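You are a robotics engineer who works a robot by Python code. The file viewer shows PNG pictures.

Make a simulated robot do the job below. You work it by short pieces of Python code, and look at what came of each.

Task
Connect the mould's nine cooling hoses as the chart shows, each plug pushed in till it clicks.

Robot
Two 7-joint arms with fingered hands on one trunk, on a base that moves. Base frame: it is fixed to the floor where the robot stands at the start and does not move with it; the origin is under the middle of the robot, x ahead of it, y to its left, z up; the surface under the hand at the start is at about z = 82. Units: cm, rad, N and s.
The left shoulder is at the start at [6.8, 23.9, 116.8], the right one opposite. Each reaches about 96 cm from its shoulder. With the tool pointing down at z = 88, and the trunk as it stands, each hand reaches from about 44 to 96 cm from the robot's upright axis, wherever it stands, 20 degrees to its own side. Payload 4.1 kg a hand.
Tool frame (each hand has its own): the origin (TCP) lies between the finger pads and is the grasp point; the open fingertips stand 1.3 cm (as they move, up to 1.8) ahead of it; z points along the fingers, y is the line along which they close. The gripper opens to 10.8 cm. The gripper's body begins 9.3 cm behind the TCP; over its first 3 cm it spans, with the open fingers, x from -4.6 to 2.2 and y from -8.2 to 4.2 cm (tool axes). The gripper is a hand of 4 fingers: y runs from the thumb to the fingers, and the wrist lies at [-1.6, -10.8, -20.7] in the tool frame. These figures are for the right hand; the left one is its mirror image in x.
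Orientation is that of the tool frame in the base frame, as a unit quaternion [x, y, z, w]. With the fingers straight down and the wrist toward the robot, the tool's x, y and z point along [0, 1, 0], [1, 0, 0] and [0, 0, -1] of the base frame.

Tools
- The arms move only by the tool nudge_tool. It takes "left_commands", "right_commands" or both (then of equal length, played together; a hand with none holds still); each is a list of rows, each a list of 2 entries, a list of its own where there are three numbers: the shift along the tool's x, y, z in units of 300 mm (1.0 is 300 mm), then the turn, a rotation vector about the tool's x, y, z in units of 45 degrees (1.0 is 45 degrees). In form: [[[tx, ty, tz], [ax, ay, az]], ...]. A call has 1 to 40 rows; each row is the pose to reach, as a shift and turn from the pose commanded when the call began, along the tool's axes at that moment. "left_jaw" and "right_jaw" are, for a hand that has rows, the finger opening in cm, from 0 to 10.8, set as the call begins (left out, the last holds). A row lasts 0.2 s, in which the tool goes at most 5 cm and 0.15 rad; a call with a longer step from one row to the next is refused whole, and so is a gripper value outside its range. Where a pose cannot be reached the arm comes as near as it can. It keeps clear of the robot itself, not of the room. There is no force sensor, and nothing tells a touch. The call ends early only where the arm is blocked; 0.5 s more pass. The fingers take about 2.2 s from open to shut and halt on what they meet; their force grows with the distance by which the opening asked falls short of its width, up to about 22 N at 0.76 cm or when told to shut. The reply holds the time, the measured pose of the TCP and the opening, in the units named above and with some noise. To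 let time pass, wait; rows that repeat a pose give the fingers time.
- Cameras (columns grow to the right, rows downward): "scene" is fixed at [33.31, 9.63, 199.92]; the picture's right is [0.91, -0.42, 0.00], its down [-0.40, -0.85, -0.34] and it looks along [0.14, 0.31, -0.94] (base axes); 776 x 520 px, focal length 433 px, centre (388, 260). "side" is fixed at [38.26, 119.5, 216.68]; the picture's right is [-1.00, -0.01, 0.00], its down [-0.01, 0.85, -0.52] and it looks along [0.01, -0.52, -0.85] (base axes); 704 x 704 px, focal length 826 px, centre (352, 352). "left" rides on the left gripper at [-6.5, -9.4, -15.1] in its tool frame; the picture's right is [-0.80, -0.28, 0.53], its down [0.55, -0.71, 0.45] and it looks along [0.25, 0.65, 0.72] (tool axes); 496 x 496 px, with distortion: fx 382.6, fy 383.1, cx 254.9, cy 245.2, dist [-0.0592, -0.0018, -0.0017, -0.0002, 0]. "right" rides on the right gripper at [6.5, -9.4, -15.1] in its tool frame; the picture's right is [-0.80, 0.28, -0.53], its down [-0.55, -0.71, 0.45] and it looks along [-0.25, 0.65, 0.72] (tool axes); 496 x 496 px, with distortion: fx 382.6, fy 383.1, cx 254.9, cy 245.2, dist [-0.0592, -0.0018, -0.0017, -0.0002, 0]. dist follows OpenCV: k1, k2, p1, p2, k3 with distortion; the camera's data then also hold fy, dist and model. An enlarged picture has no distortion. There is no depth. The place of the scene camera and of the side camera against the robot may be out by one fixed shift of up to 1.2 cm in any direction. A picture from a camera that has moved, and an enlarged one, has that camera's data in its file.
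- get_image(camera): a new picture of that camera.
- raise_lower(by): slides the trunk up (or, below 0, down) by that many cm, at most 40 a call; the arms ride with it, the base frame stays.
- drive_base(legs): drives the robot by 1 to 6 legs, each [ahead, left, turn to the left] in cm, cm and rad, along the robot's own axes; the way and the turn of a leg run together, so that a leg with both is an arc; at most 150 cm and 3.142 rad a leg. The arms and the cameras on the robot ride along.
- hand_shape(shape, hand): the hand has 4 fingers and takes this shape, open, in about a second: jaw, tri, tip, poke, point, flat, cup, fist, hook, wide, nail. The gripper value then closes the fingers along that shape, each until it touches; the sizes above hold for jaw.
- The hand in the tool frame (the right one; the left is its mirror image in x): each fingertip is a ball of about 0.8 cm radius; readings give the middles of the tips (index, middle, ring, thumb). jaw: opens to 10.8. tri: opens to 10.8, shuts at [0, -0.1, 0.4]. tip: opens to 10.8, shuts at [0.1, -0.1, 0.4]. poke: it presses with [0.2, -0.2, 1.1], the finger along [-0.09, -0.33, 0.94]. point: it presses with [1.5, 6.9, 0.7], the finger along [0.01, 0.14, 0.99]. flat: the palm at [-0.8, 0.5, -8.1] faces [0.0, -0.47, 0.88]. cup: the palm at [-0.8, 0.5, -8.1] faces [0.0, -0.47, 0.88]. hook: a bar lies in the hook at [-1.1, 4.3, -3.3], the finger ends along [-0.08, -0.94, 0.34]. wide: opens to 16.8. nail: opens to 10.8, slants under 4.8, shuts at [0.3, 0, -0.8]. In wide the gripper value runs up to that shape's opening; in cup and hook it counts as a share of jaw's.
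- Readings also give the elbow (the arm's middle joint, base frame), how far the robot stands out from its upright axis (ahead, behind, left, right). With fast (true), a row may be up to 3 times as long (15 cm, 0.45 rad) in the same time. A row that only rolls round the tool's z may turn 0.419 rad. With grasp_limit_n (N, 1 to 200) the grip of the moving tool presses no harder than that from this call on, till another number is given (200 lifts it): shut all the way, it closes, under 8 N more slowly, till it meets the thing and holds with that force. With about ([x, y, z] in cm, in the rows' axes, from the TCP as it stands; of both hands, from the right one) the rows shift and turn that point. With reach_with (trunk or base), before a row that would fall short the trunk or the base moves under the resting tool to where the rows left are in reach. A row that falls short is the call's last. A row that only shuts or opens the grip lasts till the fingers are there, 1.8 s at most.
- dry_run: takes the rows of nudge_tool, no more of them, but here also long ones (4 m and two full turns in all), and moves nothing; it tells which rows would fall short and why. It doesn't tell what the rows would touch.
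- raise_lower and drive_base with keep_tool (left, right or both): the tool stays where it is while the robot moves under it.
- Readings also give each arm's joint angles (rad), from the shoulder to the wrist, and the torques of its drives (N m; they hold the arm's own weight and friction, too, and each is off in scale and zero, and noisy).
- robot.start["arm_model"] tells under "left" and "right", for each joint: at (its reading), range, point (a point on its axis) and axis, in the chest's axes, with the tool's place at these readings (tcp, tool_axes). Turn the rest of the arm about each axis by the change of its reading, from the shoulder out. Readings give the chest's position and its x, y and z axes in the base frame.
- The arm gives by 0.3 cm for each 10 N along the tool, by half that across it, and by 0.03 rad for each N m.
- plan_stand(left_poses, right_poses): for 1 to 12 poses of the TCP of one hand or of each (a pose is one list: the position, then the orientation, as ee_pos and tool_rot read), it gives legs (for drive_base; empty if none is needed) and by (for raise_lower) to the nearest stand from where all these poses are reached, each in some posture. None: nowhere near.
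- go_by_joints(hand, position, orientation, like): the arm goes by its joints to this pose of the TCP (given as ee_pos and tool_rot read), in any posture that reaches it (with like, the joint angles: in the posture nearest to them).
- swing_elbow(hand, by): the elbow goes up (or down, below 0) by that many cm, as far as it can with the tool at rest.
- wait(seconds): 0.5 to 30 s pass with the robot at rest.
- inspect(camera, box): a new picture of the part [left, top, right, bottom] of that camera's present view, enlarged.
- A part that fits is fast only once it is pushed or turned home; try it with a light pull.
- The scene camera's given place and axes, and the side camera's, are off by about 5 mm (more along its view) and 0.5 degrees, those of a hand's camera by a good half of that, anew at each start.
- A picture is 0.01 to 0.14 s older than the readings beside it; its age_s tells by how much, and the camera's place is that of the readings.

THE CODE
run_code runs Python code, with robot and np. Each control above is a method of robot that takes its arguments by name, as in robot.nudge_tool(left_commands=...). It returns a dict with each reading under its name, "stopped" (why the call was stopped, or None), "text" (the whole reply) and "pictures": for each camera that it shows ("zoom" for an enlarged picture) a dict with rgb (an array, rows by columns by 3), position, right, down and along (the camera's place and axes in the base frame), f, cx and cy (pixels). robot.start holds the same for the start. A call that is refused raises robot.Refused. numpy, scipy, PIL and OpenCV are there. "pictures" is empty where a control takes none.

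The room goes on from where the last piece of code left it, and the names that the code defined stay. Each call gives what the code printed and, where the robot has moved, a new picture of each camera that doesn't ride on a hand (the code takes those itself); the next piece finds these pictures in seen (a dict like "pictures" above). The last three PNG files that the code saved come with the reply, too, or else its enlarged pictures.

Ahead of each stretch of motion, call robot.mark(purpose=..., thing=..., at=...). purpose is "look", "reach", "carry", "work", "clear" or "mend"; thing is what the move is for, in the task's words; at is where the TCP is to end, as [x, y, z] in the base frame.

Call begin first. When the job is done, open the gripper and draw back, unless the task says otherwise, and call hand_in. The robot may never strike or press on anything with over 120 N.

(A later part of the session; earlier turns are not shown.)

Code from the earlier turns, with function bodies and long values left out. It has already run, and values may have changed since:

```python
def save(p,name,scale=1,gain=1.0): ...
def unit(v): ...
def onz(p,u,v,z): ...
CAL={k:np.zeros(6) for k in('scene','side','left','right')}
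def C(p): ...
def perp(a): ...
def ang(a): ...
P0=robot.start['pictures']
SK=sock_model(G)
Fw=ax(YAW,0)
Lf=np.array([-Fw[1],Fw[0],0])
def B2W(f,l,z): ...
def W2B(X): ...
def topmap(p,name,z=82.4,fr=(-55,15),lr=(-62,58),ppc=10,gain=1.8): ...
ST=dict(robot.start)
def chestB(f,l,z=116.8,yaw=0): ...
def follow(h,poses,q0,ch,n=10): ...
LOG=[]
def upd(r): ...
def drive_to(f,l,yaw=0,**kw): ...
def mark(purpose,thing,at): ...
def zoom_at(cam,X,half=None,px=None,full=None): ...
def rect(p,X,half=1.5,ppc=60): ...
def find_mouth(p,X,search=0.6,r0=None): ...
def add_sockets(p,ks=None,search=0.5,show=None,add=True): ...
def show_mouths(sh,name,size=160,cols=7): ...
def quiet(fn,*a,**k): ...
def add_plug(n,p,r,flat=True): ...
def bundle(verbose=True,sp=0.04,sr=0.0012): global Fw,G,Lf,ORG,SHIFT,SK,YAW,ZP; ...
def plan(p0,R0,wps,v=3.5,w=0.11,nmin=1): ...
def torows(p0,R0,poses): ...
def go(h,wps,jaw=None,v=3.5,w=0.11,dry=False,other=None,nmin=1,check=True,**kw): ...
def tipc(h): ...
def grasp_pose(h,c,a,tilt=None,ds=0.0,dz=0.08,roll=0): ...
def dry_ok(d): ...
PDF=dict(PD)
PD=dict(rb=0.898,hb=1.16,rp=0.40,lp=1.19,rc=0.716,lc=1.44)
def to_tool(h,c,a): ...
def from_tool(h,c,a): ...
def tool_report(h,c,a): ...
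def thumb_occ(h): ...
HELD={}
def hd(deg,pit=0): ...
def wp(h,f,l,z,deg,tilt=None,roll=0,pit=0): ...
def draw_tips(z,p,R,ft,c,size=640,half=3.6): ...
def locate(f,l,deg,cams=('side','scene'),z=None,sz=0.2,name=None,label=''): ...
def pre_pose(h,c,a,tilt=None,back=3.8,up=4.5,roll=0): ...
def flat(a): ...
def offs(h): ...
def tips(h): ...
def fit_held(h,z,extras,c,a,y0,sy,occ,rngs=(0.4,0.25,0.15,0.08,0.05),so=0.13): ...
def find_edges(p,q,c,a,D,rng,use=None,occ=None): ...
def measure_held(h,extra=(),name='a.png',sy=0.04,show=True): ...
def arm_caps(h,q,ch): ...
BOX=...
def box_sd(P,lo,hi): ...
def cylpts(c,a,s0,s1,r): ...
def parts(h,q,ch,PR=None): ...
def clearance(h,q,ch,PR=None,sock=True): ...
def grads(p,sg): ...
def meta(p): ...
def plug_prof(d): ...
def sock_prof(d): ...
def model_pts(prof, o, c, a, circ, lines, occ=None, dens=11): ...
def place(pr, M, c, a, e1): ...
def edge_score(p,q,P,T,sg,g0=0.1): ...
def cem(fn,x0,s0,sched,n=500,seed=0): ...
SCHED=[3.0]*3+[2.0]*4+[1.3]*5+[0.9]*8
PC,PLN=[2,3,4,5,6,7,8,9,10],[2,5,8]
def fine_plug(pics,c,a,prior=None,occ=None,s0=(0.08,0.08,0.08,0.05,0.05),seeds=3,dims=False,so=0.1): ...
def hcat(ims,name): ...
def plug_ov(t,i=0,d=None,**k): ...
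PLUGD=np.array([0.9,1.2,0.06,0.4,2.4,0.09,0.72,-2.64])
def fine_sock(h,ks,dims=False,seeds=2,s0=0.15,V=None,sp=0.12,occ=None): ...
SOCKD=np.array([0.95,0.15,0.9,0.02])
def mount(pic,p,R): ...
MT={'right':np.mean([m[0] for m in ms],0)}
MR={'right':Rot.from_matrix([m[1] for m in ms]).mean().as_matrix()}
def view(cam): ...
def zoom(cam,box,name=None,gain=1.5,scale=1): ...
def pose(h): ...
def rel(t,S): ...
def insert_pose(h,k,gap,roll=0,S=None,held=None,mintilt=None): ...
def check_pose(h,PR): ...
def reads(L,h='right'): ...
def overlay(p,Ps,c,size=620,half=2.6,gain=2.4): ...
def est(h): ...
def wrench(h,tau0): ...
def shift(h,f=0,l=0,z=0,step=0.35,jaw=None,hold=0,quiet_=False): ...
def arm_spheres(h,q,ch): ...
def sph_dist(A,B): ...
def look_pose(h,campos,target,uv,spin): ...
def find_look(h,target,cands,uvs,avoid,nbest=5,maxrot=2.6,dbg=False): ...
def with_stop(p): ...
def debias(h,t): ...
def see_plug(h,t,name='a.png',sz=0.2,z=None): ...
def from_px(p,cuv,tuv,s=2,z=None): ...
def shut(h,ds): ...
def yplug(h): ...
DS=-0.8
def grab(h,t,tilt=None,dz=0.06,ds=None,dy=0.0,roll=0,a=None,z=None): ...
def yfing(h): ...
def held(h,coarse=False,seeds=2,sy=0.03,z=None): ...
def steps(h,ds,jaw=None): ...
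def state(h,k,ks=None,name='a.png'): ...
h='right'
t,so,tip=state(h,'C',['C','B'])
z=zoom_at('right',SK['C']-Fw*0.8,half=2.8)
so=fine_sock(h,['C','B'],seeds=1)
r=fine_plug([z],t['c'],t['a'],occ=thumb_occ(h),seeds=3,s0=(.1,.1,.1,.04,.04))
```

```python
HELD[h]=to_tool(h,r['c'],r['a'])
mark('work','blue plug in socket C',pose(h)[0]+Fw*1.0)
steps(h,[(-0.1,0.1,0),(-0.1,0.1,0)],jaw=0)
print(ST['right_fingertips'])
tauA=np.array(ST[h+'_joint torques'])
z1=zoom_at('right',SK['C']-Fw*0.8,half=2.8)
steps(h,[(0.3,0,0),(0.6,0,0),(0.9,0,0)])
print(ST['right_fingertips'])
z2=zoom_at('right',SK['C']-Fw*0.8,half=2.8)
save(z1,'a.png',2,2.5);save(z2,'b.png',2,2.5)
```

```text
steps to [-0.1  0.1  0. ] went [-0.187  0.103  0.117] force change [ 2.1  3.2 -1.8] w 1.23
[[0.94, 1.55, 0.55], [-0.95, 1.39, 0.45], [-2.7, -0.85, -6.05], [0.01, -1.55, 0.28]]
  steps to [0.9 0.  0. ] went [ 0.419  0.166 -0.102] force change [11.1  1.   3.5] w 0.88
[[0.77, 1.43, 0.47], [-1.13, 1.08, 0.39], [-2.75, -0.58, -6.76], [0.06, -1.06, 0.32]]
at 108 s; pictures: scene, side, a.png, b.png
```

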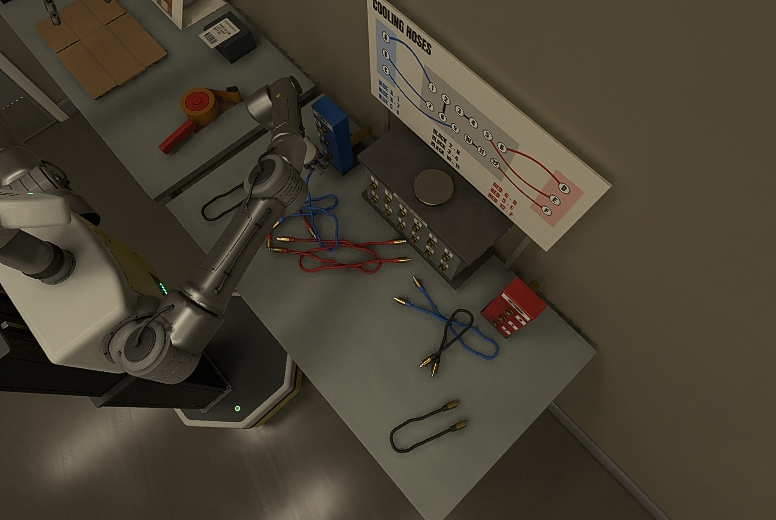

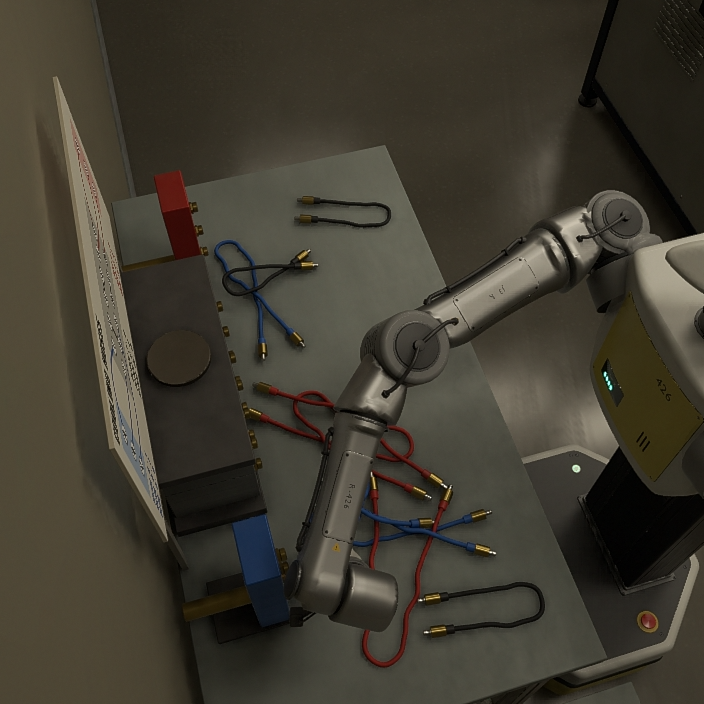

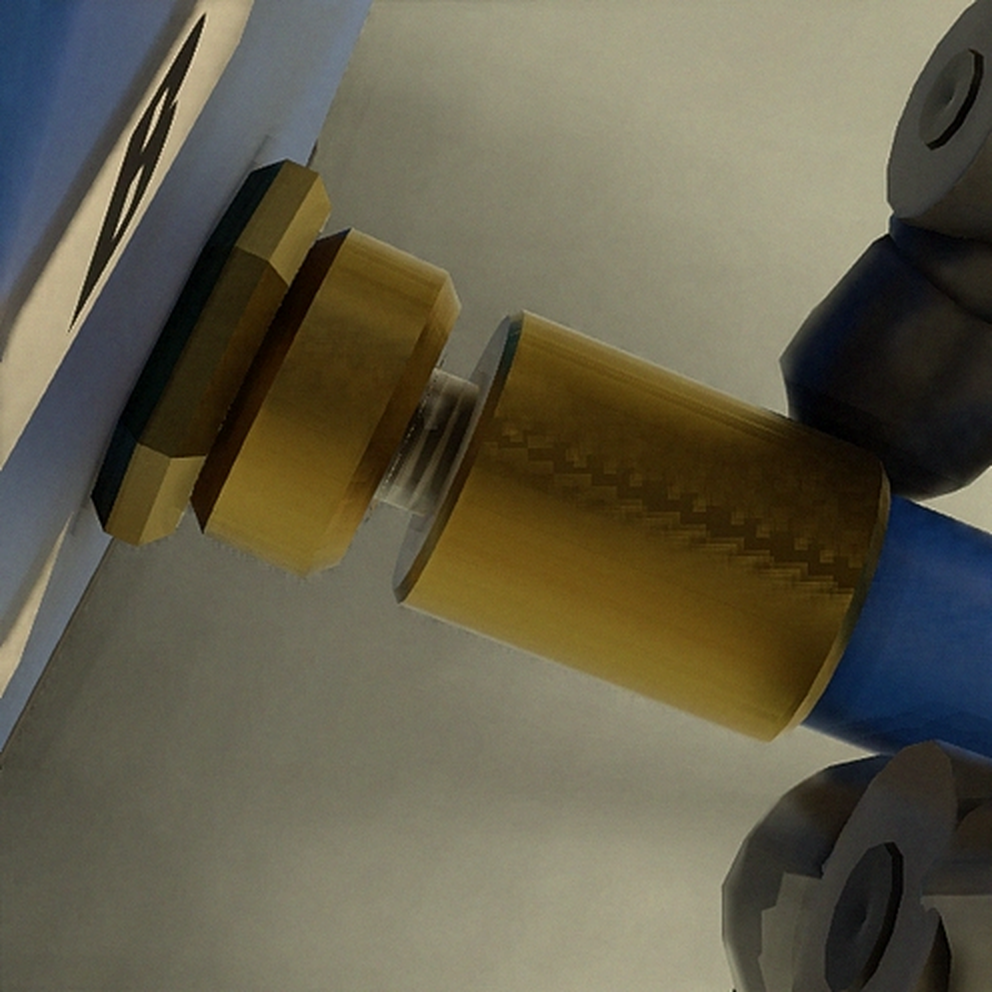

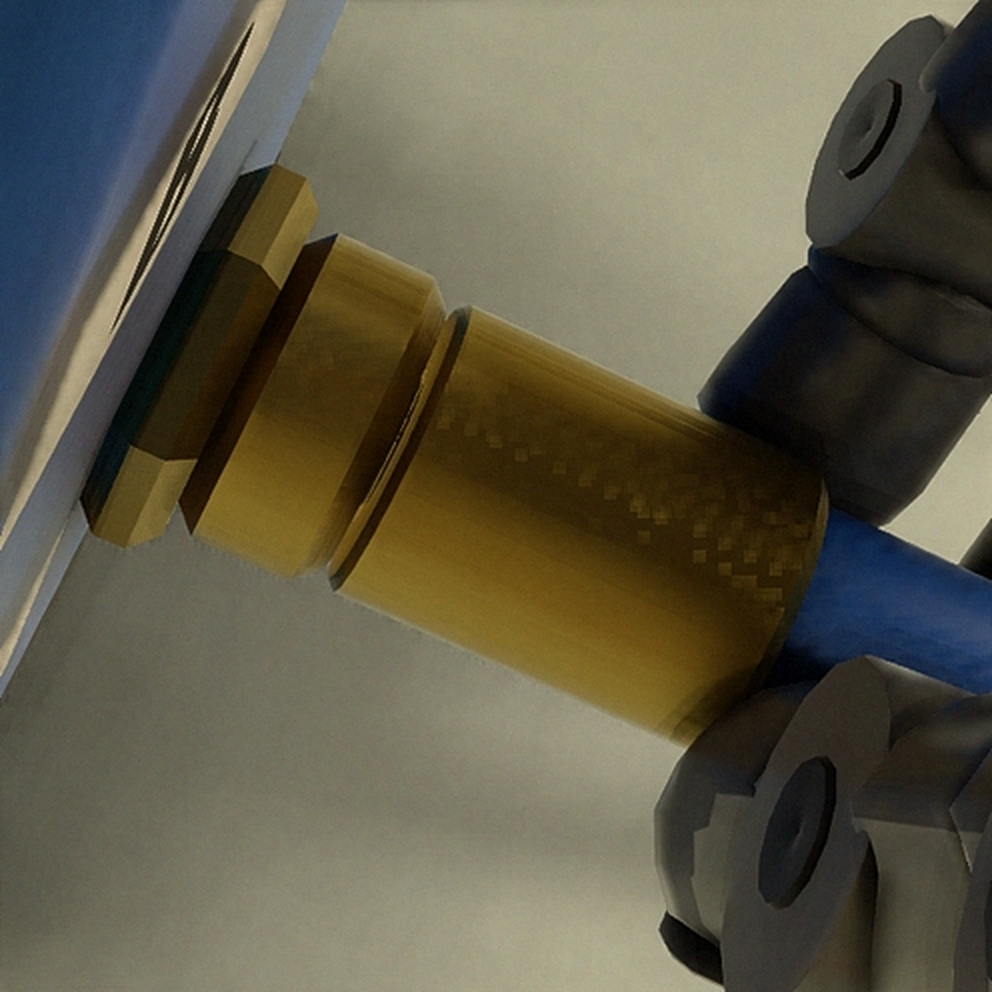

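```python
steps(h,[(-0.3,0,0),(-0.55,0,0),(-0.75,0,0)])
print(wrench(h,tauA).round(1), ST['right_fingertips'])
z2=zoom_at('right',SK['C']-Fw*0.8,half=2.8);save(z2,'b.png',2,2.5)
print([ (k,v) for k,v in LOG[-1].items() if k=='text'])
```

```text
steps to [-0.75  0.    0.  ] went [-0.125 -0.088  0.084] force change [-17.2  -3.   -0.9] w 0.85
[-6.1 -1.9  2.5] [[0.77, 1.43, 0.47], [-1.13, 1.08, 0.39], [-2.75, -0.54, -7.11], [0.06, -1.06, 0.32]]
[('text', "time_s: 108.7\nleft_ee_pos: [6.71, 120.98, 123.48]\nleft_tool_rot: [0.596, 0.803, -0.002, 0.0]\nleft_gripper_width: 10.77\nleft_shape: jaw\nleft_fingertips: [[-0.88, 6.11, 0.35], [1.02, 6.09, 0.37], [2.83, 6.19, -0.05], [0.72, -6.11, 0.18]]\nleft_joint angles: [-0.087, 1.545, 1.009, 2.049, 1.698, -1.819, 0.456]\nleft_joint torques: [4.98, 25.81, 9.82, -0.97, -0.74, 0.51, 0.01]\nleft_elbow: [-26.3, 118.12, 118.0]\nright_ee_pos: [44.29, 80.73, 88.3]\nright_tool_rot: [0.987, 0.129, 0.095, -0.015]\nright_gripper_width: 0.85\nright_shape: tri\nright_fingertips: [[0.77, 1.43, 0.47], [-1.13, 1.08, 0.39], [-2.75, -0.54, -7.11], [0.06, -1.06, 0.32]]\nright_joint angles: [1.728, 0.093, -1.744, 0.874, -1.616, 1.751, -0.405]\nright_joint torques: [34.22, 8.35, 6.37, 1.81, 1.32, 1.06, 0.08]\nright_elbow: [31.2, 58.48, 120.33]\nright joints allow a turn about the tool's z of: [3.316, -4.189]\ntrunk travel left (down, up): [-66.9, 27.1]\nrobot x, y, heading: [-15.68, 55.8, 0.296]\nstands out: [70.2, 28.9, 69.4, 31.3]\nchest position: [-15.27, 56.6, 116.27]\nchest axes: [[0.9575, 0.2886, -0.0041], [-0.2886, 0.9575, -0.0027], [0.0031, 0.0038, 1.0]]")]
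at 109 s; pictures: scene, side, b.png
```

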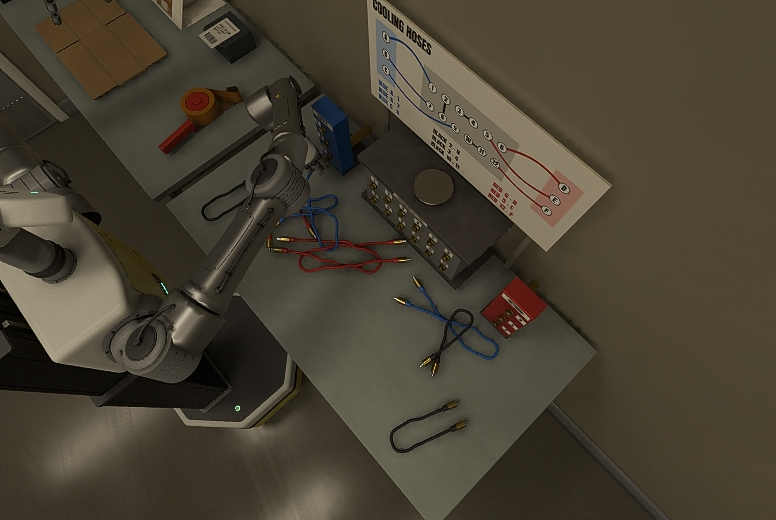

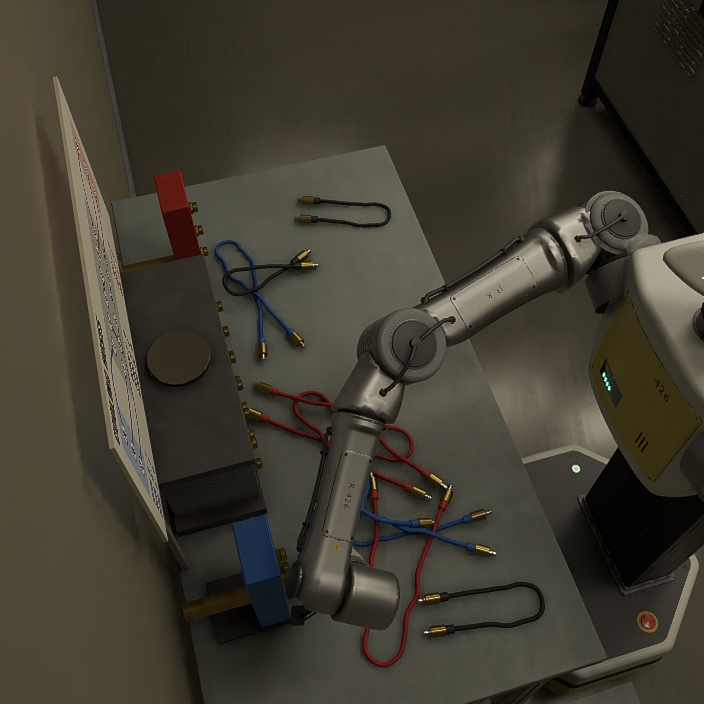

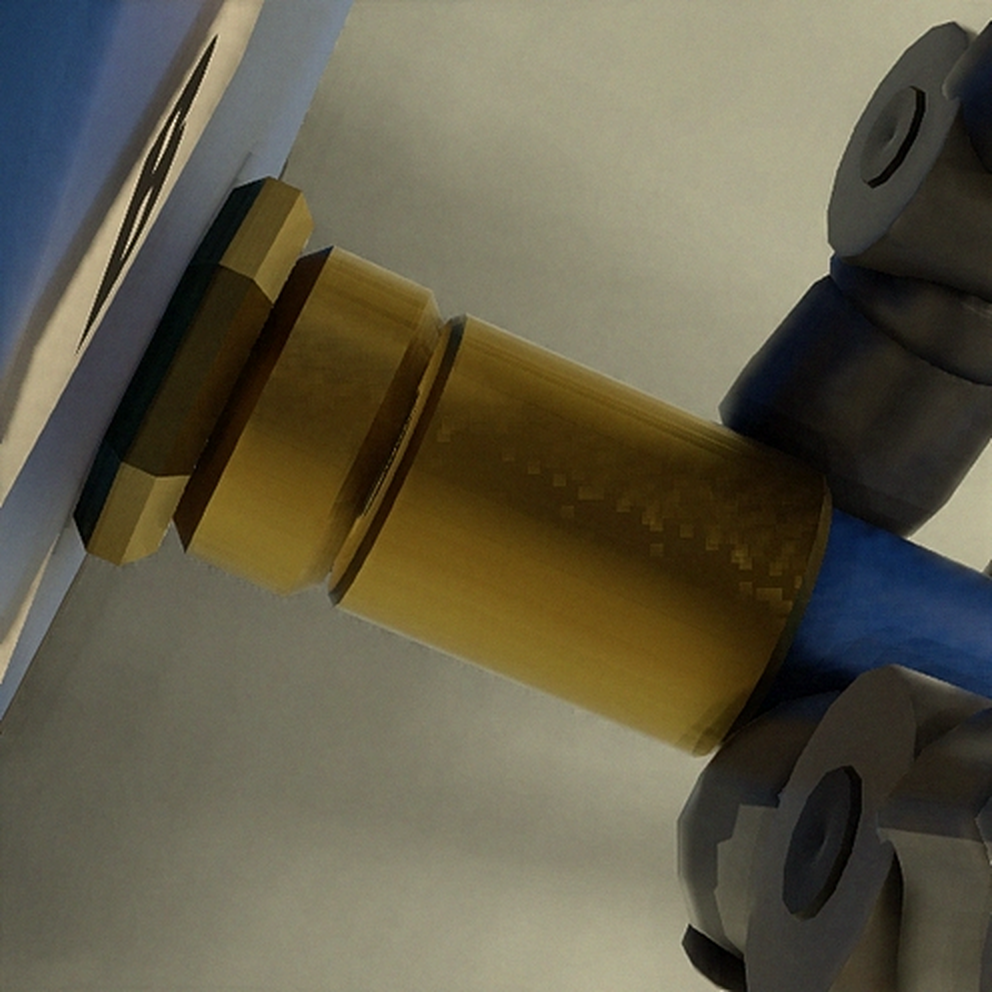

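```python
so=fine_sock(h,['C','B'],seeds=3);S=so['S']
z=zoom_at('right',SK['C']-Fw*1.0,half=3.0)
for sd in range(2):
    r=fine_plug([z],S-Fw*1.25+np.random.randn(3)*0.03,Fw,occ=thumb_occ(h),seeds=3,s0=(.08,.08,.08,.03,.03));print('q',r['q']);tip=rel(r,S)
    v=unit(r['c']-view(h)['position']);d=r['c']-(S-Fw*1.25);print(' centre offset',np.array([d@Fw,d@Lf,d[2]]),'along view',d@v,'view',np.array([v@Fw,v@Lf,v[2]]))
hcat([plug_ov(r,size=600,half=3)]+so['ims'],'c.png')
print(SOCKD,PDF,PD)
```

```text
sock ['C', 'B'] d(f,l,z) [-0.136  0.023 -0.068]  q 0.82
  sock ['C', 'B'] d(f,l,z) [-0.136  0.023 -0.068]  q 0.81
  sock ['C', 'B'] d(f,l,z) [-0.136  0.022 -0.069]  q 0.81
q 0.7076387235102307
  pin tip from the mouth: f 1.13 l -0.22 z -0.42 | yaw 0.7 pitch -0.9
 centre offset [-0.024 -0.249 -0.378] along view 0.45136067209933584 view [-0.095 -0.485 -0.869]
q 0.7078520480537869
  pin tip from the mouth: f 1.13 l -0.22 z -0.42 | yaw 0.7 pitch -0.8
 centre offset [-0.024 -0.251 -0.383] along view 0.45698283576253507 view [-0.095 -0.485 -0.869]
[0.95 0.15 0.9  0.02] {'rb': np.float64(0.8661914004477612), 'hb': np.float64(1.1733706908594628), 'rp': np.float64(0.35481850430723527), 'lp': np.float64(1.1557492653230874), 'rc': np.float64(0.7039720074002583), 'lc': np.float64(1.3966655251440336)} {'rb': 0.898, 'hb': 1.16, 'rp': 0.4, 'lp': 1.19, 'rc': 0.716, 'lc': 1.44}
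at 109 s; pictures: c.png
```

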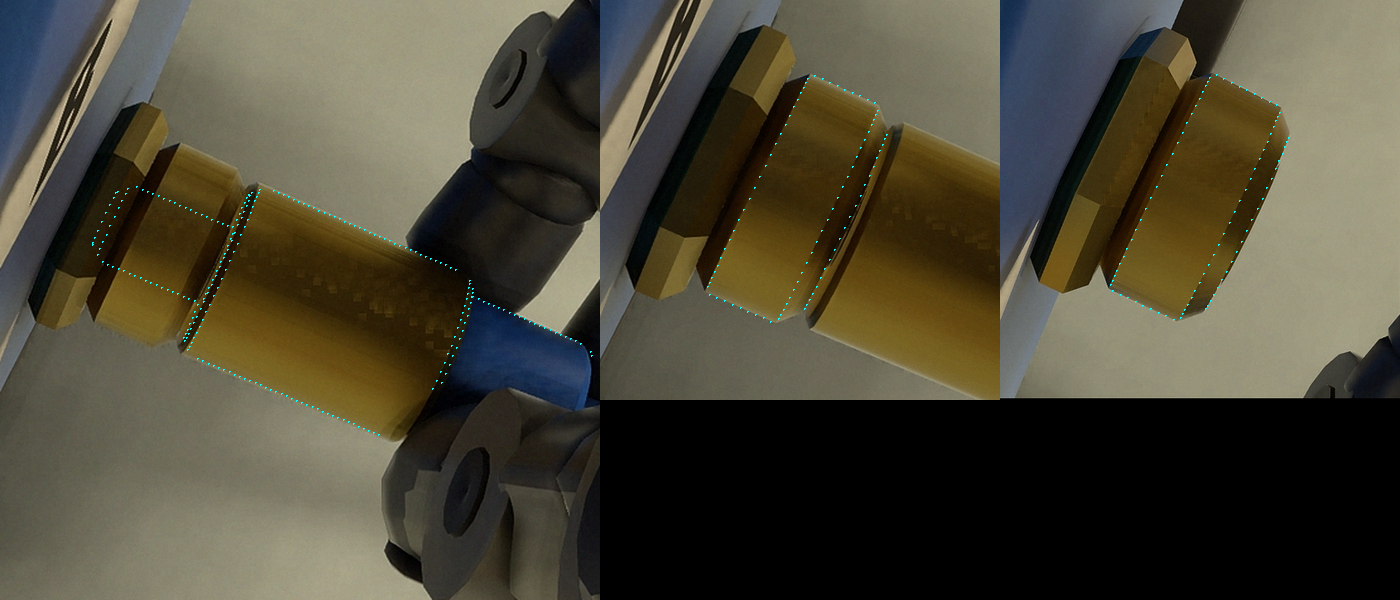

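```python
print(PLUGD,PC,PLN,SCHED)
def fit_dims(z,c,a,occ,free=(0,1,2,6),seeds=2,circ=None,lines=None):
    q=C(z);a=unit(a);e1,e2=perp(a);v=unit(c-q['position']);u1=unit(a-v*(a@v));u2=np.cross(v,u1)
    pr0=np.array(plug_prof(PLUGD));M,e=model_pts(pr0,q['position'],c,a,circ or PC,lines or PLN,occ,11);free=list(free)
    def un(X):
        A=a+X[:,2:3]*e1+X[:,3:4]*e2;A/=np.linalg.norm(A,axis=1,keepdims=True);D=np.tile(np.array(PLUGD,float),(len(X),1));D[:,free]+=X[:,4:]
        return c+X[:,:1]*u1+X[:,1:2]*u2,A,D
    def fn(X,sg):
        Cc,A,D=un(X);return edge_score(z,q,*place(np.array([plug_prof(d) for d in D]),M,Cc,A,e),sg).sum(1)
    res=sorted([cem(fn,np.zeros(4+len(free)),[.03,.03,.015,.015]+[.012]*len(free),SCHED[3:]+[0.9]*14,seed=k) for k in range(seeds)],key=lambda r:-r[1])
    for x,sc in res:
        Cc,A,D=un(x[None]);print('  q %.3f'%(sc/len(M)),np.round(D[0][free],4).tolist(),'shift',x[:4].round(3))
    Cc,A,D=un(res[0][0][None]);return overlay(z,place(np.array(plug_prof(D[0])),M,Cc[0],A[0],e)[0],Cc[0],size=900,half=2)
np.set_printoptions(precision=3,suppress=True)
for i in range(2):
    z=zoom_at('right',S-Fw*1.25,half=2.2);im=fit_dims(z,S-Fw*1.27,Fw,thumb_occ(h),circ=[4,5,6,7],lines=[2,5])
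hcat([im],'a.png');save(z,'b.png',2,2.5);print(z['f'])
```

```text
[ 0.9   1.2   0.06  0.4   2.4   0.09  0.72 -2.64] [2, 3, 4, 5, 6, 7, 8, 9, 10] [2, 5, 8] [3.0, 3.0, 3.0, 2.0, 2.0, 2.0, 2.0, 1.3, 1.3, 1.3, 1.3, 1.3, 0.9, 0.9, 0.9, 0.9, 0.9, 0.9, 0.9, 0.9]
  q 0.783 [0.8798, 1.1889, 0.07, 0.7123] shift [ 0.047  0.029 -0.027 -0.01 ]
  q 0.783 [0.8799, 1.1889, 0.0701, 0.7125] shift [ 0.047  0.029 -0.027 -0.01 ]
  q 0.782 [0.8812, 1.1882, 0.0669, 0.7083] shift [ 0.047  0.032 -0.028 -0.01 ]
  q 0.782 [0.8811, 1.1884, 0.0671, 0.7084] shift [ 0.047  0.032 -0.028 -0.01 ]
2087.3
at 109 s; pictures: a.png, b.png
```

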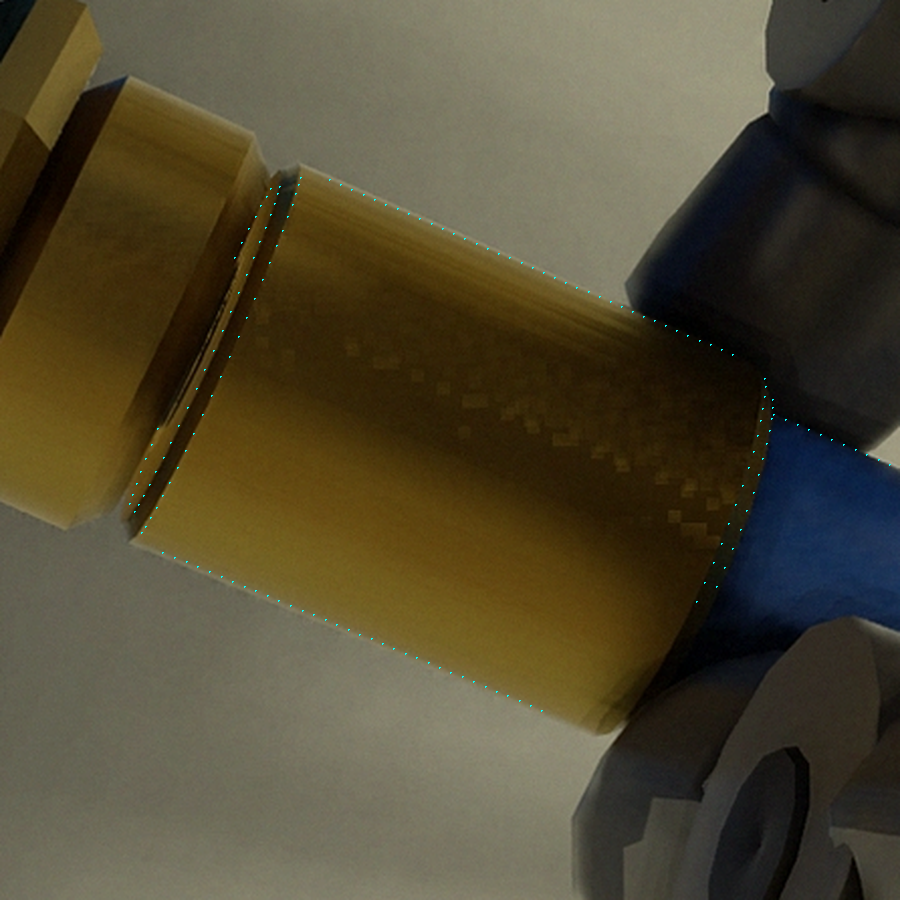

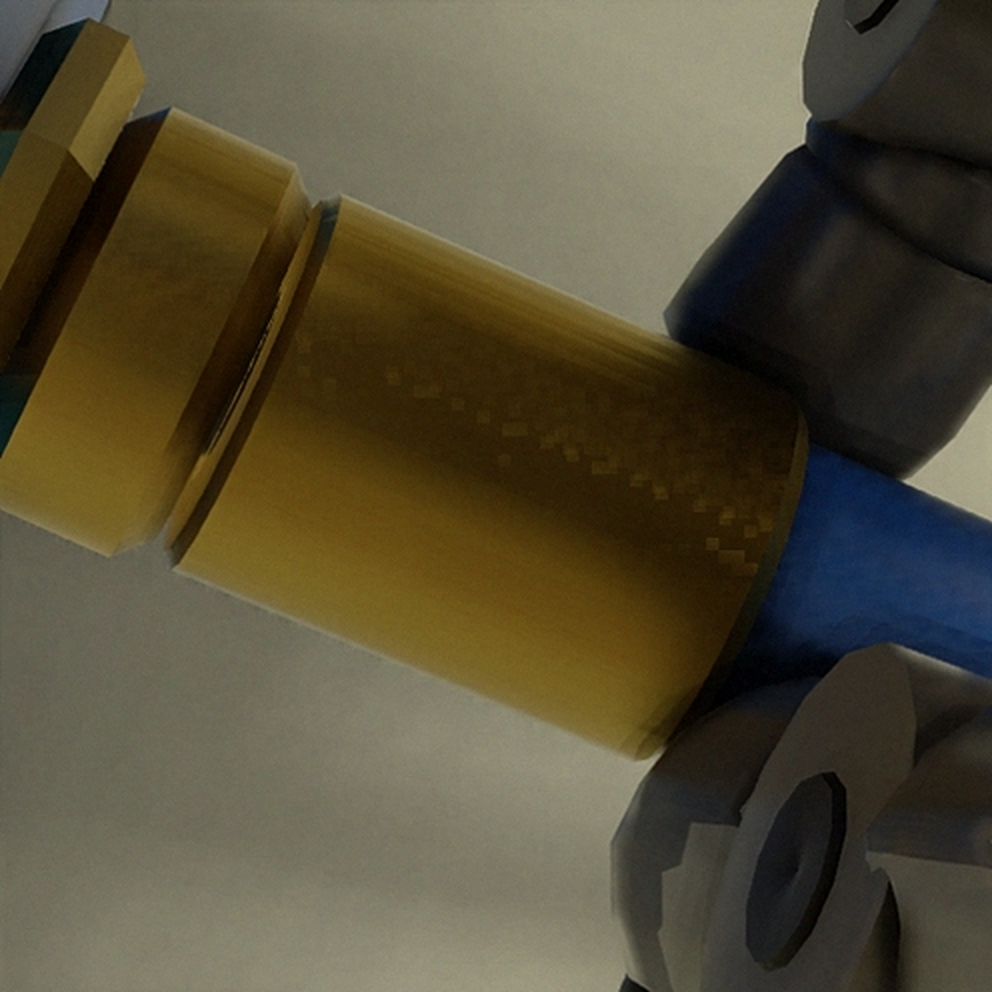

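```python
PLUGD0=PLUGD.copy();PLUGD=np.array([0.882,1.189,0.068,0.39,2.389,0.09,0.711,-2.63]);BIAS=0.0;KF={'right':0.26,'left':0.26}
z=zoom_at('scene',B2W(-17,15,83),half=16);save(z,'a.png',2,1.6)
```

```text
at 109 s; pictures: a.png
```

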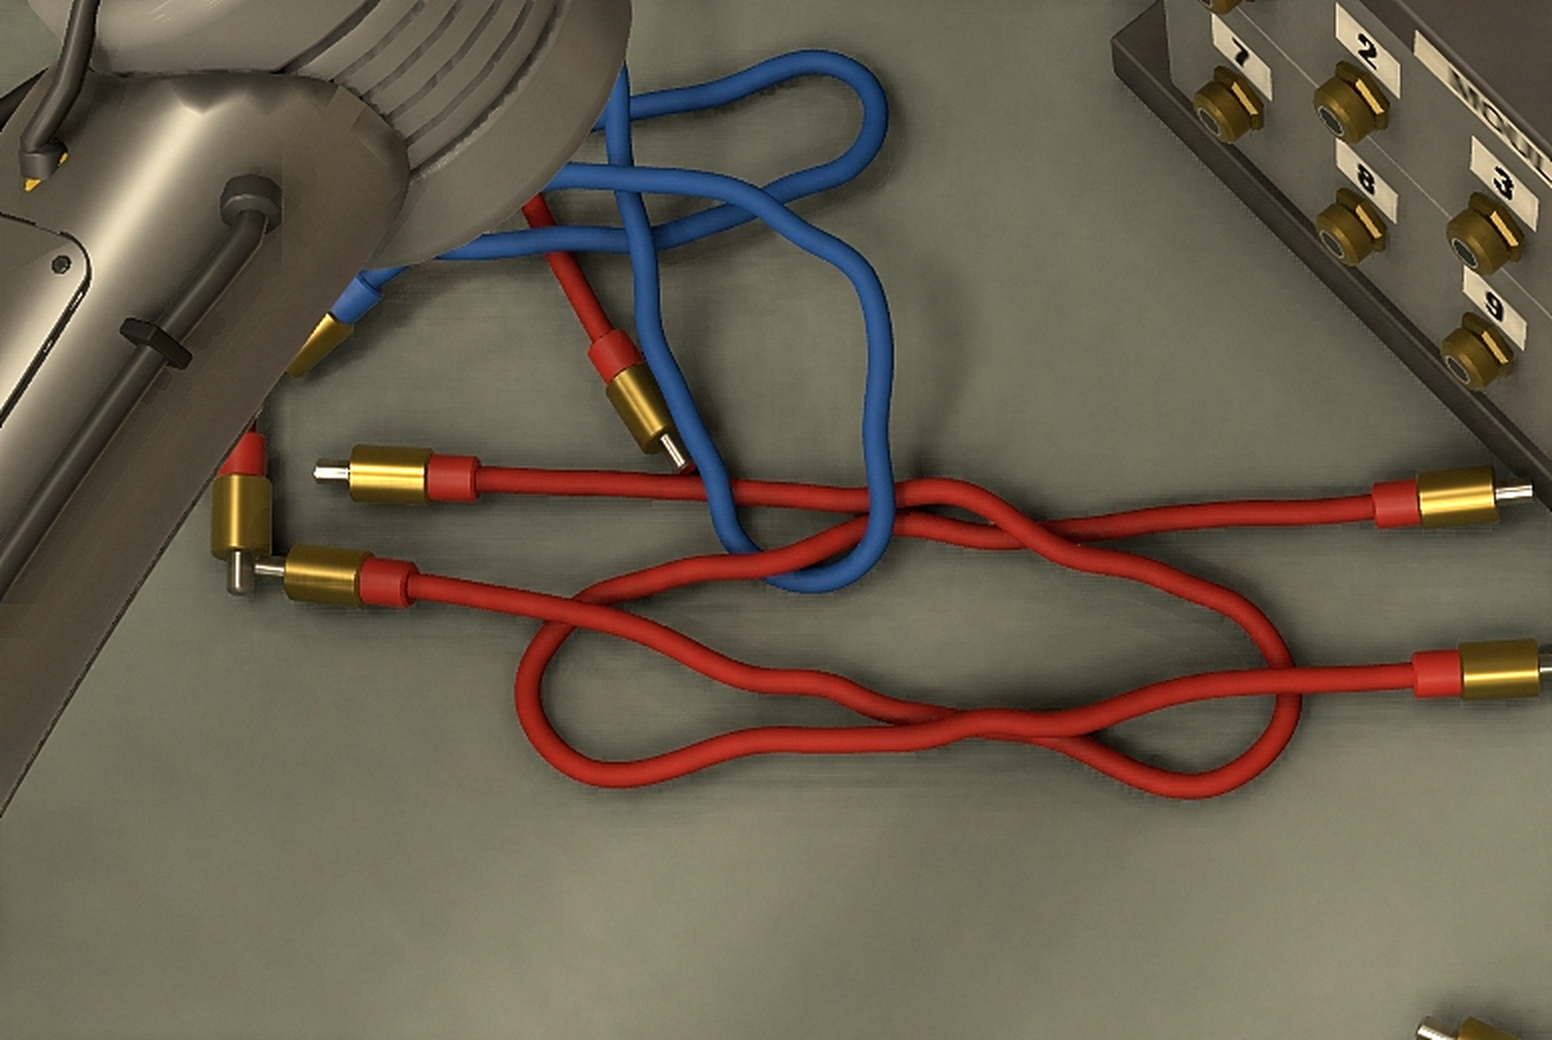

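```python
DONE={'C':'B2a'}
mark('clear','blue plug in socket C',B2W(-30,-6,112))
p,R=pose(h)
steps(h,[(0.1,0,0),(0.1,0,0),(-0.1,0,0.8),(-0.7,0,2.5)],jaw=3.2)
zc=zoom_at('right',SK['C']-Fw*1.0,half=3.0)
so=fine_sock(h,['C','B'],seeds=2);S=so['S']
im=fit_dims(zc,S-Fw*1.22,Fw,thumb_occ(h),circ=[2,4,5,6,7],lines=[2,5]);hcat([im],'a.png')
go(h,[wp(h,-11,31,98,10),wp(h,-24,16,108,50),wp(h,-30,-6,112,90)],v=4.5,w=0.13)
print(ST['right_joint angles'],ST['right_elbow'],ST['stands out'])
```

```text
steps to [-0.7  0.   2.5] went [-0.806 -0.046  2.56 ] force change [ 4.2 -1.5 -1.4] w 3.37
  sock ['C', 'B'] d(f,l,z) [-0.081 -0.07  -0.092]  q 0.80
  sock ['C', 'B'] d(f,l,z) [-0.081 -0.078 -0.108]  q 0.80
  q 0.852 [0.8785, 1.2014, 0.0787, 0.7059] shift [-0.011  0.074 -0.046  0.009]
  q 0.852 [0.8782, 1.2014, 0.0794, 0.7056] shift [-0.011  0.074 -0.045  0.01 ]
right n=16 at [-30.056  -5.89  112.047] err [-0.056  0.11   0.047] rot [-0.004  0.001 -0.004] w 3.37
[2.044, 2.131, -1.642, 2.377, -1.445, 1.182, -2.414] [4.65, -0.52, 127.59] [48.2, 28.9, 69.1, 68.1]
at 115 s; pictures: scene, side, a.png
```

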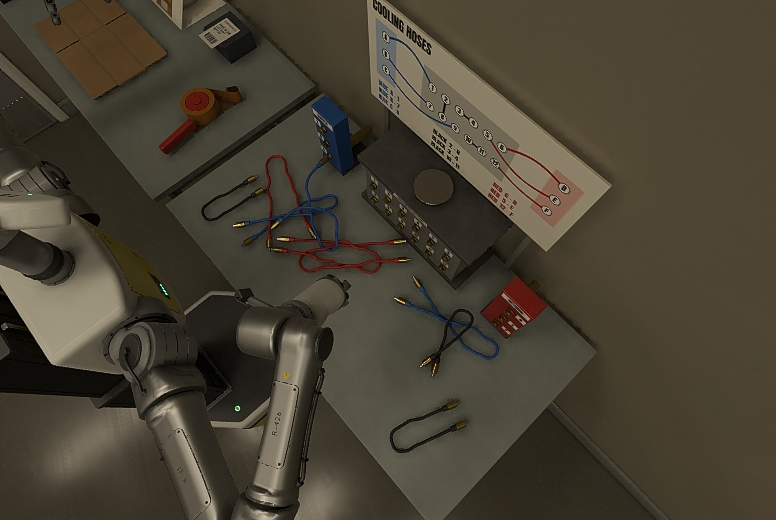

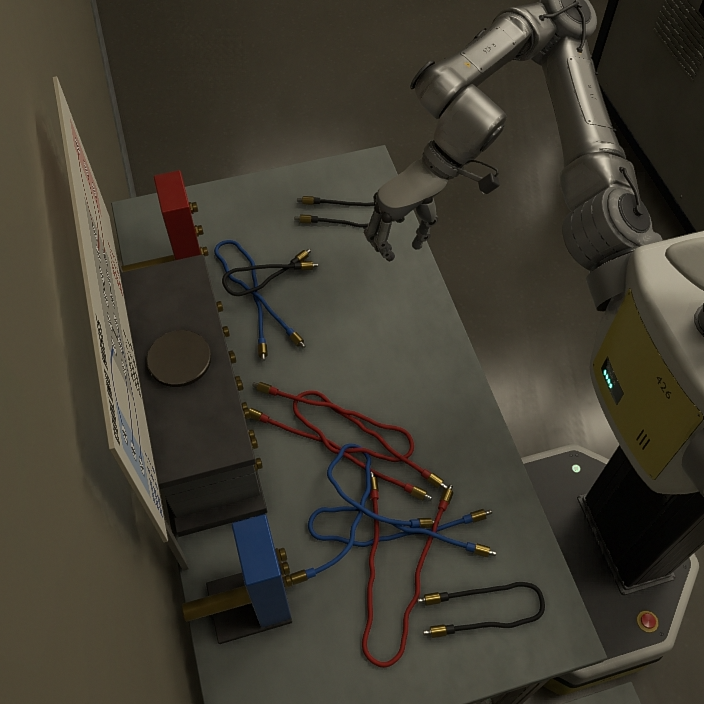

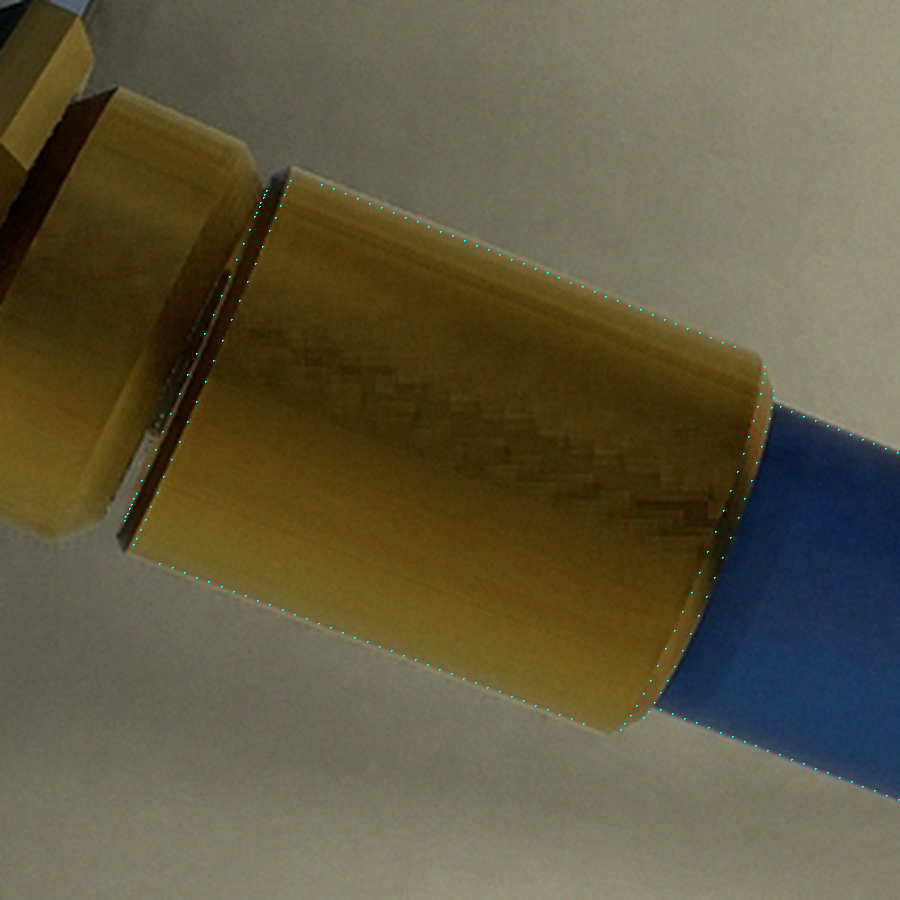

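```python
PLUGD=np.array([0.88,1.195,0.072,0.39,2.39,0.09,0.709,-2.63])
ps=view('side');pc=view('scene')
for uv in [(586,104),(700,215),(612,5)]: print(uv,W2B(onz(C(ps),*uv,0)))
save(zoom('side',[480,0,704,260]),'a.png',1,3); save(pc,'b.png',2,2.5)
print(BOX,MT,MR,CAL)
```

```text
(586, 104) [-152.329 -136.477    0.   ]
(700, 215) [-166.764  -75.105    0.   ]
(612, 5) [-187.892 -187.996    0.   ]
{'mould': ([1.5, -18.2, 82], [17, 18.2, 102]), 'plate': ([1.0, -20.3, 102], [17, 20.3, 104.1]), 'foot': ([1.0, -20.3, 82], [17, 20.3, 84]), 'ring': ([4, -5.2, 104], [14.5, 5.2, 105.5]), 'supply': ([1.5, 29.5, 82], [6.5, 38.6, 106.5]), 'return': ([1.5, -38.6, 82], [6.5, -29.5, 106.5]), 'chart': ([15, -31, 106], [17, 31, 139]), 'bench': ([-44.5, -58, 78], [20, 58, 82]), 'bench2': ([-46, 60, 70], [22, 170, 86]), 'things2': ([-36, 66, 86], [15, 110, 98])} {'right': array([  6.494,  -9.314, -15.266]), 'left': array([ -6.52,  -9.3 , -15.22])} {'right': array([[-0.798, -0.55 , -0.248],
       [ 0.284, -0.706,  0.649],
       [-0.532,  0.447,  0.719]]), 'left': array([[-0.797,  0.549,  0.252],
       [-0.281, -0.706,  0.65 ],
       [ 0.535,  0.447,  0.717]])} {'scene': array([-0.34 ,  0.604, -0.413, -0.01 ,  0.006,  0.008]), 'side': array([ 0.119, -0.582,  0.213,  0.002,  0.004,  0.   ]), 'left': array([ 0.287, -0.018, -0.179,  0.   ,  0.001, -0.004]), 'right': array([ 0.025, -0.036,  0.002, -0.005, -0.003, -0.001])}
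at 115 s; pictures: a.png, b.png
```

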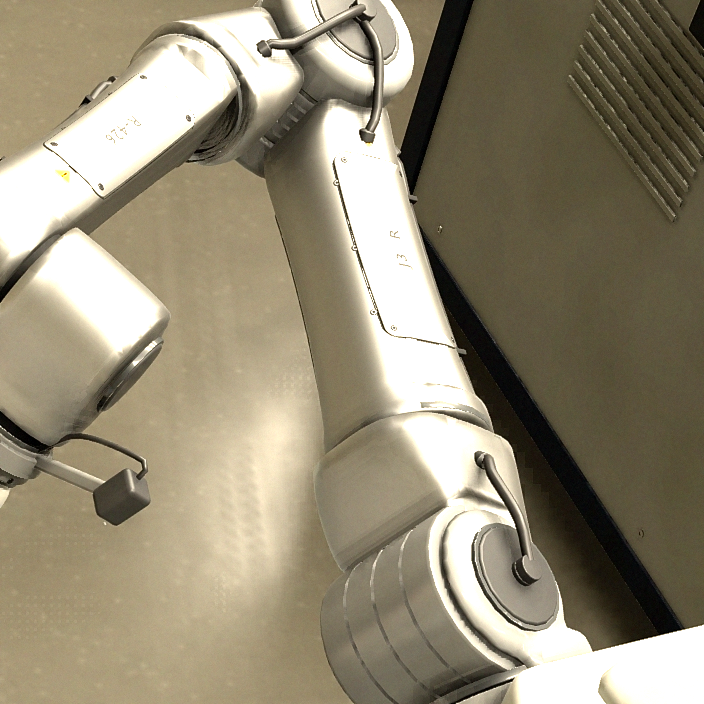

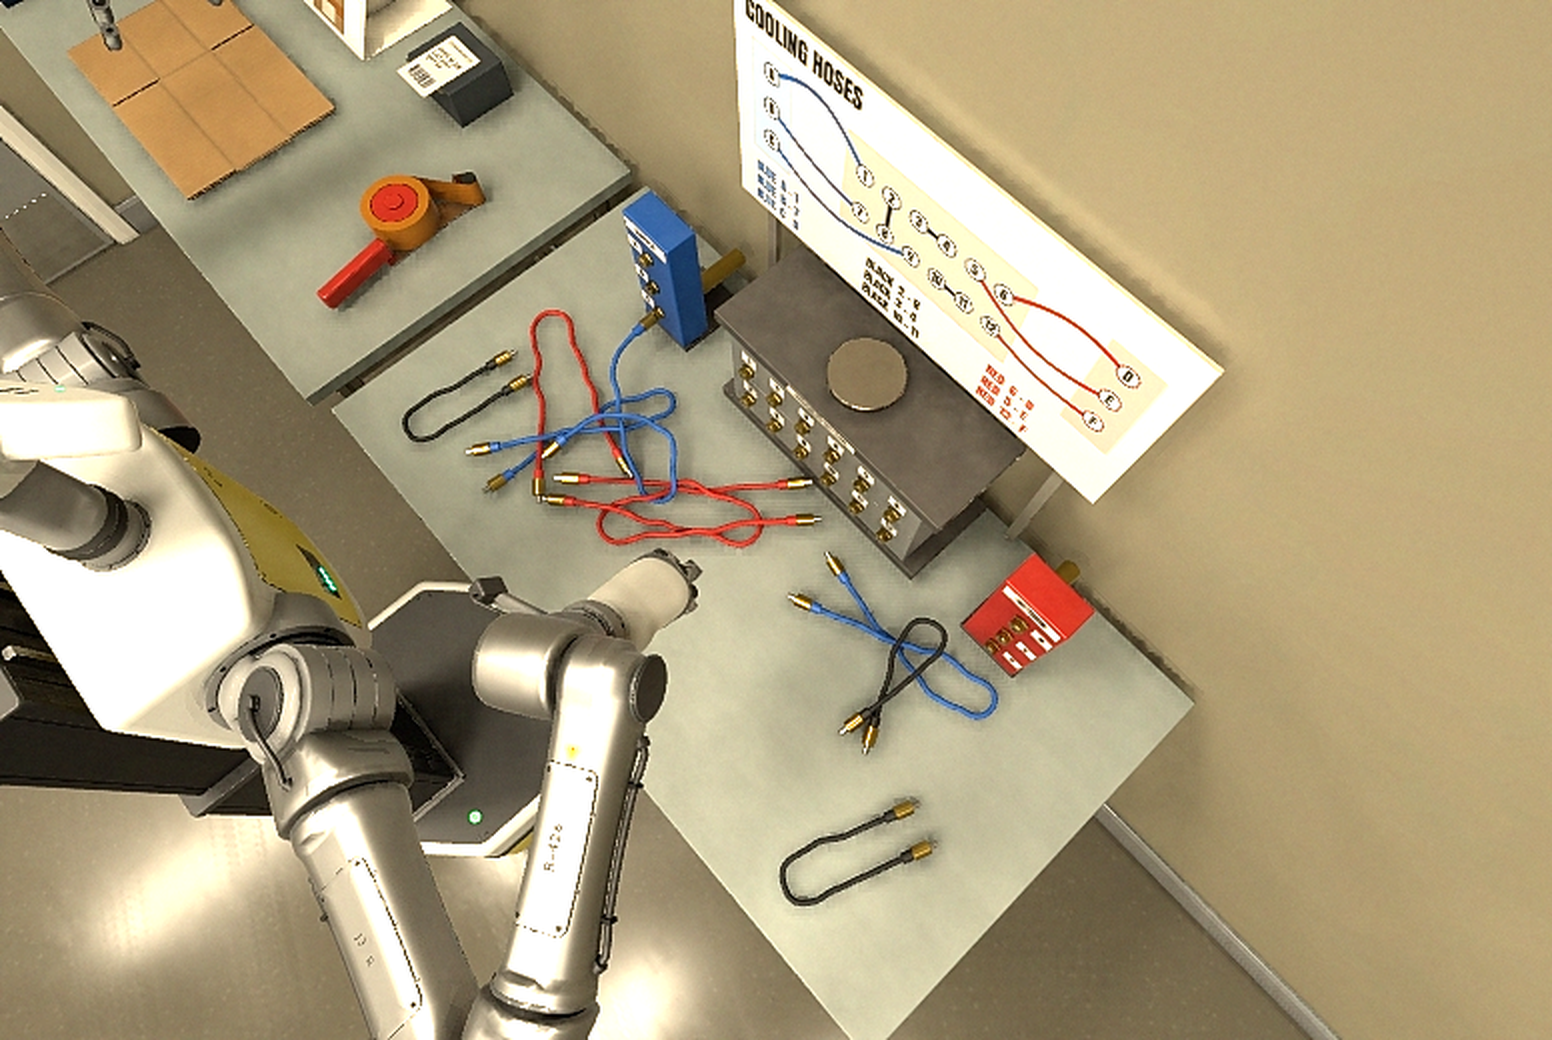

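```python
P0['scene']=view('scene');P0['side']=view('side')
t=locate(-3.7,-4.2,-33,name='a.png')
HELD['left']=(np.array([-0.8,0,0.3]),unit(np.array([-np.cos(0.16),0,np.sin(0.16)])))
def trial(h,base,poses,q0=None,z=116.5,pr=True):
    ch=chestB(*base,z);q=np.array(ST[h+'_joint angles']) if q0 is None else q0
    for PR in poses:
        q,e,mg,ps,worst=follow(h,[PR],q,ch);c=clearance(h,q,ch)
        if pr: print(' ',W2B(PR[0]).round(1),'err %.3f mg %.2f worst %.3f %.2f'%(e,mg,*worst),q.round(1),'elbow',W2B(ps[3]).round(0),' '.join(f'{k}:{v[0]} {v[1]}' for k,v in c.items() if v[1]<4))
    return q
g=grasp_pose('left',t['c'],flat(t['a']),np.radians(10),ds=DS)
for base in [(-68,-27),(-68,-20)]:
    print(base);trial('left',base,[pre_pose('left',t['c'],flat(t['a']),np.radians(10),back=2.8,up=4.2),g,wp('left',-12,0,105,-35,10,pit=20),wp('left',-28,8,135,-35,10,pit=30),wp('left',-38,-10,140,-35,10,pit=30),wp('left',-36,-32,112,-20,10),wp('left',-20,-35,94,0,10),insert_pose('left','F',2.2),insert_pose('left','F',-1.2)])
```

```text
[-3.901 -3.518 82.873] hd -37.7 pitch 0.1 inl 125 [85, 90]
(-68, -27)
  [-6.2 -1.8 87.5] err 0.649 mg 0.03 worst 0.649 0.03 [-1.1  2.5  0.8  2.1  0.9 -1.   2.8] elbow [-40.  21. 135.] hand:plate 3.2
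  [-4.6 -3.  83.3] err 0.894 mg 0.03 worst 0.894 0.03 [-1.1  2.5  0.7  2.1  0.8 -1.   2.9] elbow [-40.  21. 135.] hand:plate 1.6
  [-12.   0. 105.] err 0.000 mg 0.07 worst 0.001 0.04 [-0.9  2.4  0.8  2.4  0.8 -1.1  2.9] elbow [-45.  23. 138.] 
  [-28.   8. 135.] err 0.001 mg 0.11 worst 0.226 0.03 [-0.1  1.9  1.2  2.4  1.7 -1.7  2.2] elbow [-60.  32. 131.] 
  [-38. -10. 140.] err 0.001 mg 0.17 worst 0.001 0.08 [ 0.3  2.4  1.1  2.3  2.3 -1.6  2.5] elbow [-67.  21. 146.] 
  [-36. -32. 112.] err 0.922 mg 0.03 worst 0.922 0.03 [-0.3  2.5  1.5  2.4  2.4 -1.3  3. ] elbow [-54.  16. 149.] 
  [-20. -35.  94.] err 1.303 mg 0.03 worst 1.303 0.03 [-1.1  2.5  1.3  2.3  1.8 -1.5  3. ] elbow [-40.  20. 138.] 
  [ -5.4 -34.   88.1] err 1.704 mg 0.03 worst 1.704 0.03 [-1.1  2.5  1.2  2.   1.6 -1.5  3. ] elbow [-40.  20. 136.] 
  [ -2.  -34.   88.1] err 1.803 mg 0.03 worst 1.803 0.03 [-1.1  2.5  1.2  1.9  1.6 -1.4  3. ] elbow [-40.  20. 136.] 
(-68, -20)
  [-6.2 -1.8 87.5] err 0.881 mg 0.03 worst 0.881 0.03 [-1.1  2.5  0.9  2.1  1.  -1.1  2.9] elbow [-40.  28. 135.] hand:plate 3.5
  [-4.6 -3.  83.3] err 1.104 mg 0.03 worst 1.104 0.03 [-1.1  2.5  0.8  2.1  0.9 -1.1  3. ] elbow [-40.  28. 135.] hand:plate 2.0
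  [-12.   0. 105.] err 0.059 mg 0.03 worst 0.059 0.03 [-1.   2.5  1.   2.4  0.9 -1.3  3. ] elbow [-40.  27. 137.] 
  [-28.   8. 135.] err 0.001 mg 0.06 worst 0.250 0.03 [-0.1  2.   1.2  2.4  1.8 -1.6  2.4] elbow [-60.  36. 137.] 
  [-38. -10. 140.] err 0.031 mg 0.03 worst 0.031 0.03 [ 0.2  2.5  1.3  2.3  2.3 -1.6  2.7] elbow [-65.  23. 150.] 
  [-36. -32. 112.] err 1.188 mg 0.03 worst 1.188 0.03 [-0.3  2.5  1.5  2.3  2.4 -1.3  3. ] elbow [-55.  23. 149.] 
  [-20. -35.  94.] err 1.544 mg 0.03 worst 1.544 0.03 [-1.   2.5  1.3  2.3  1.8 -1.4  3. ] elbow [-41.  26. 139.] 
  [ -5.4 -34.   88.1] err 1.926 mg 0.03 worst 1.926 0.03 [-1.1  2.5  1.3  2.   1.7 -1.5  3. ] elbow [-40.  27. 136.] 
  [ -2.  -34.   88.1] err 2.018 mg 0.03 worst 2.018 0.03 [-1.1  2.5  1.3  1.9  1.7 -1.5  3. ] elbow [-40.  27. 136.]
at 115 s; pictures: a.png
```

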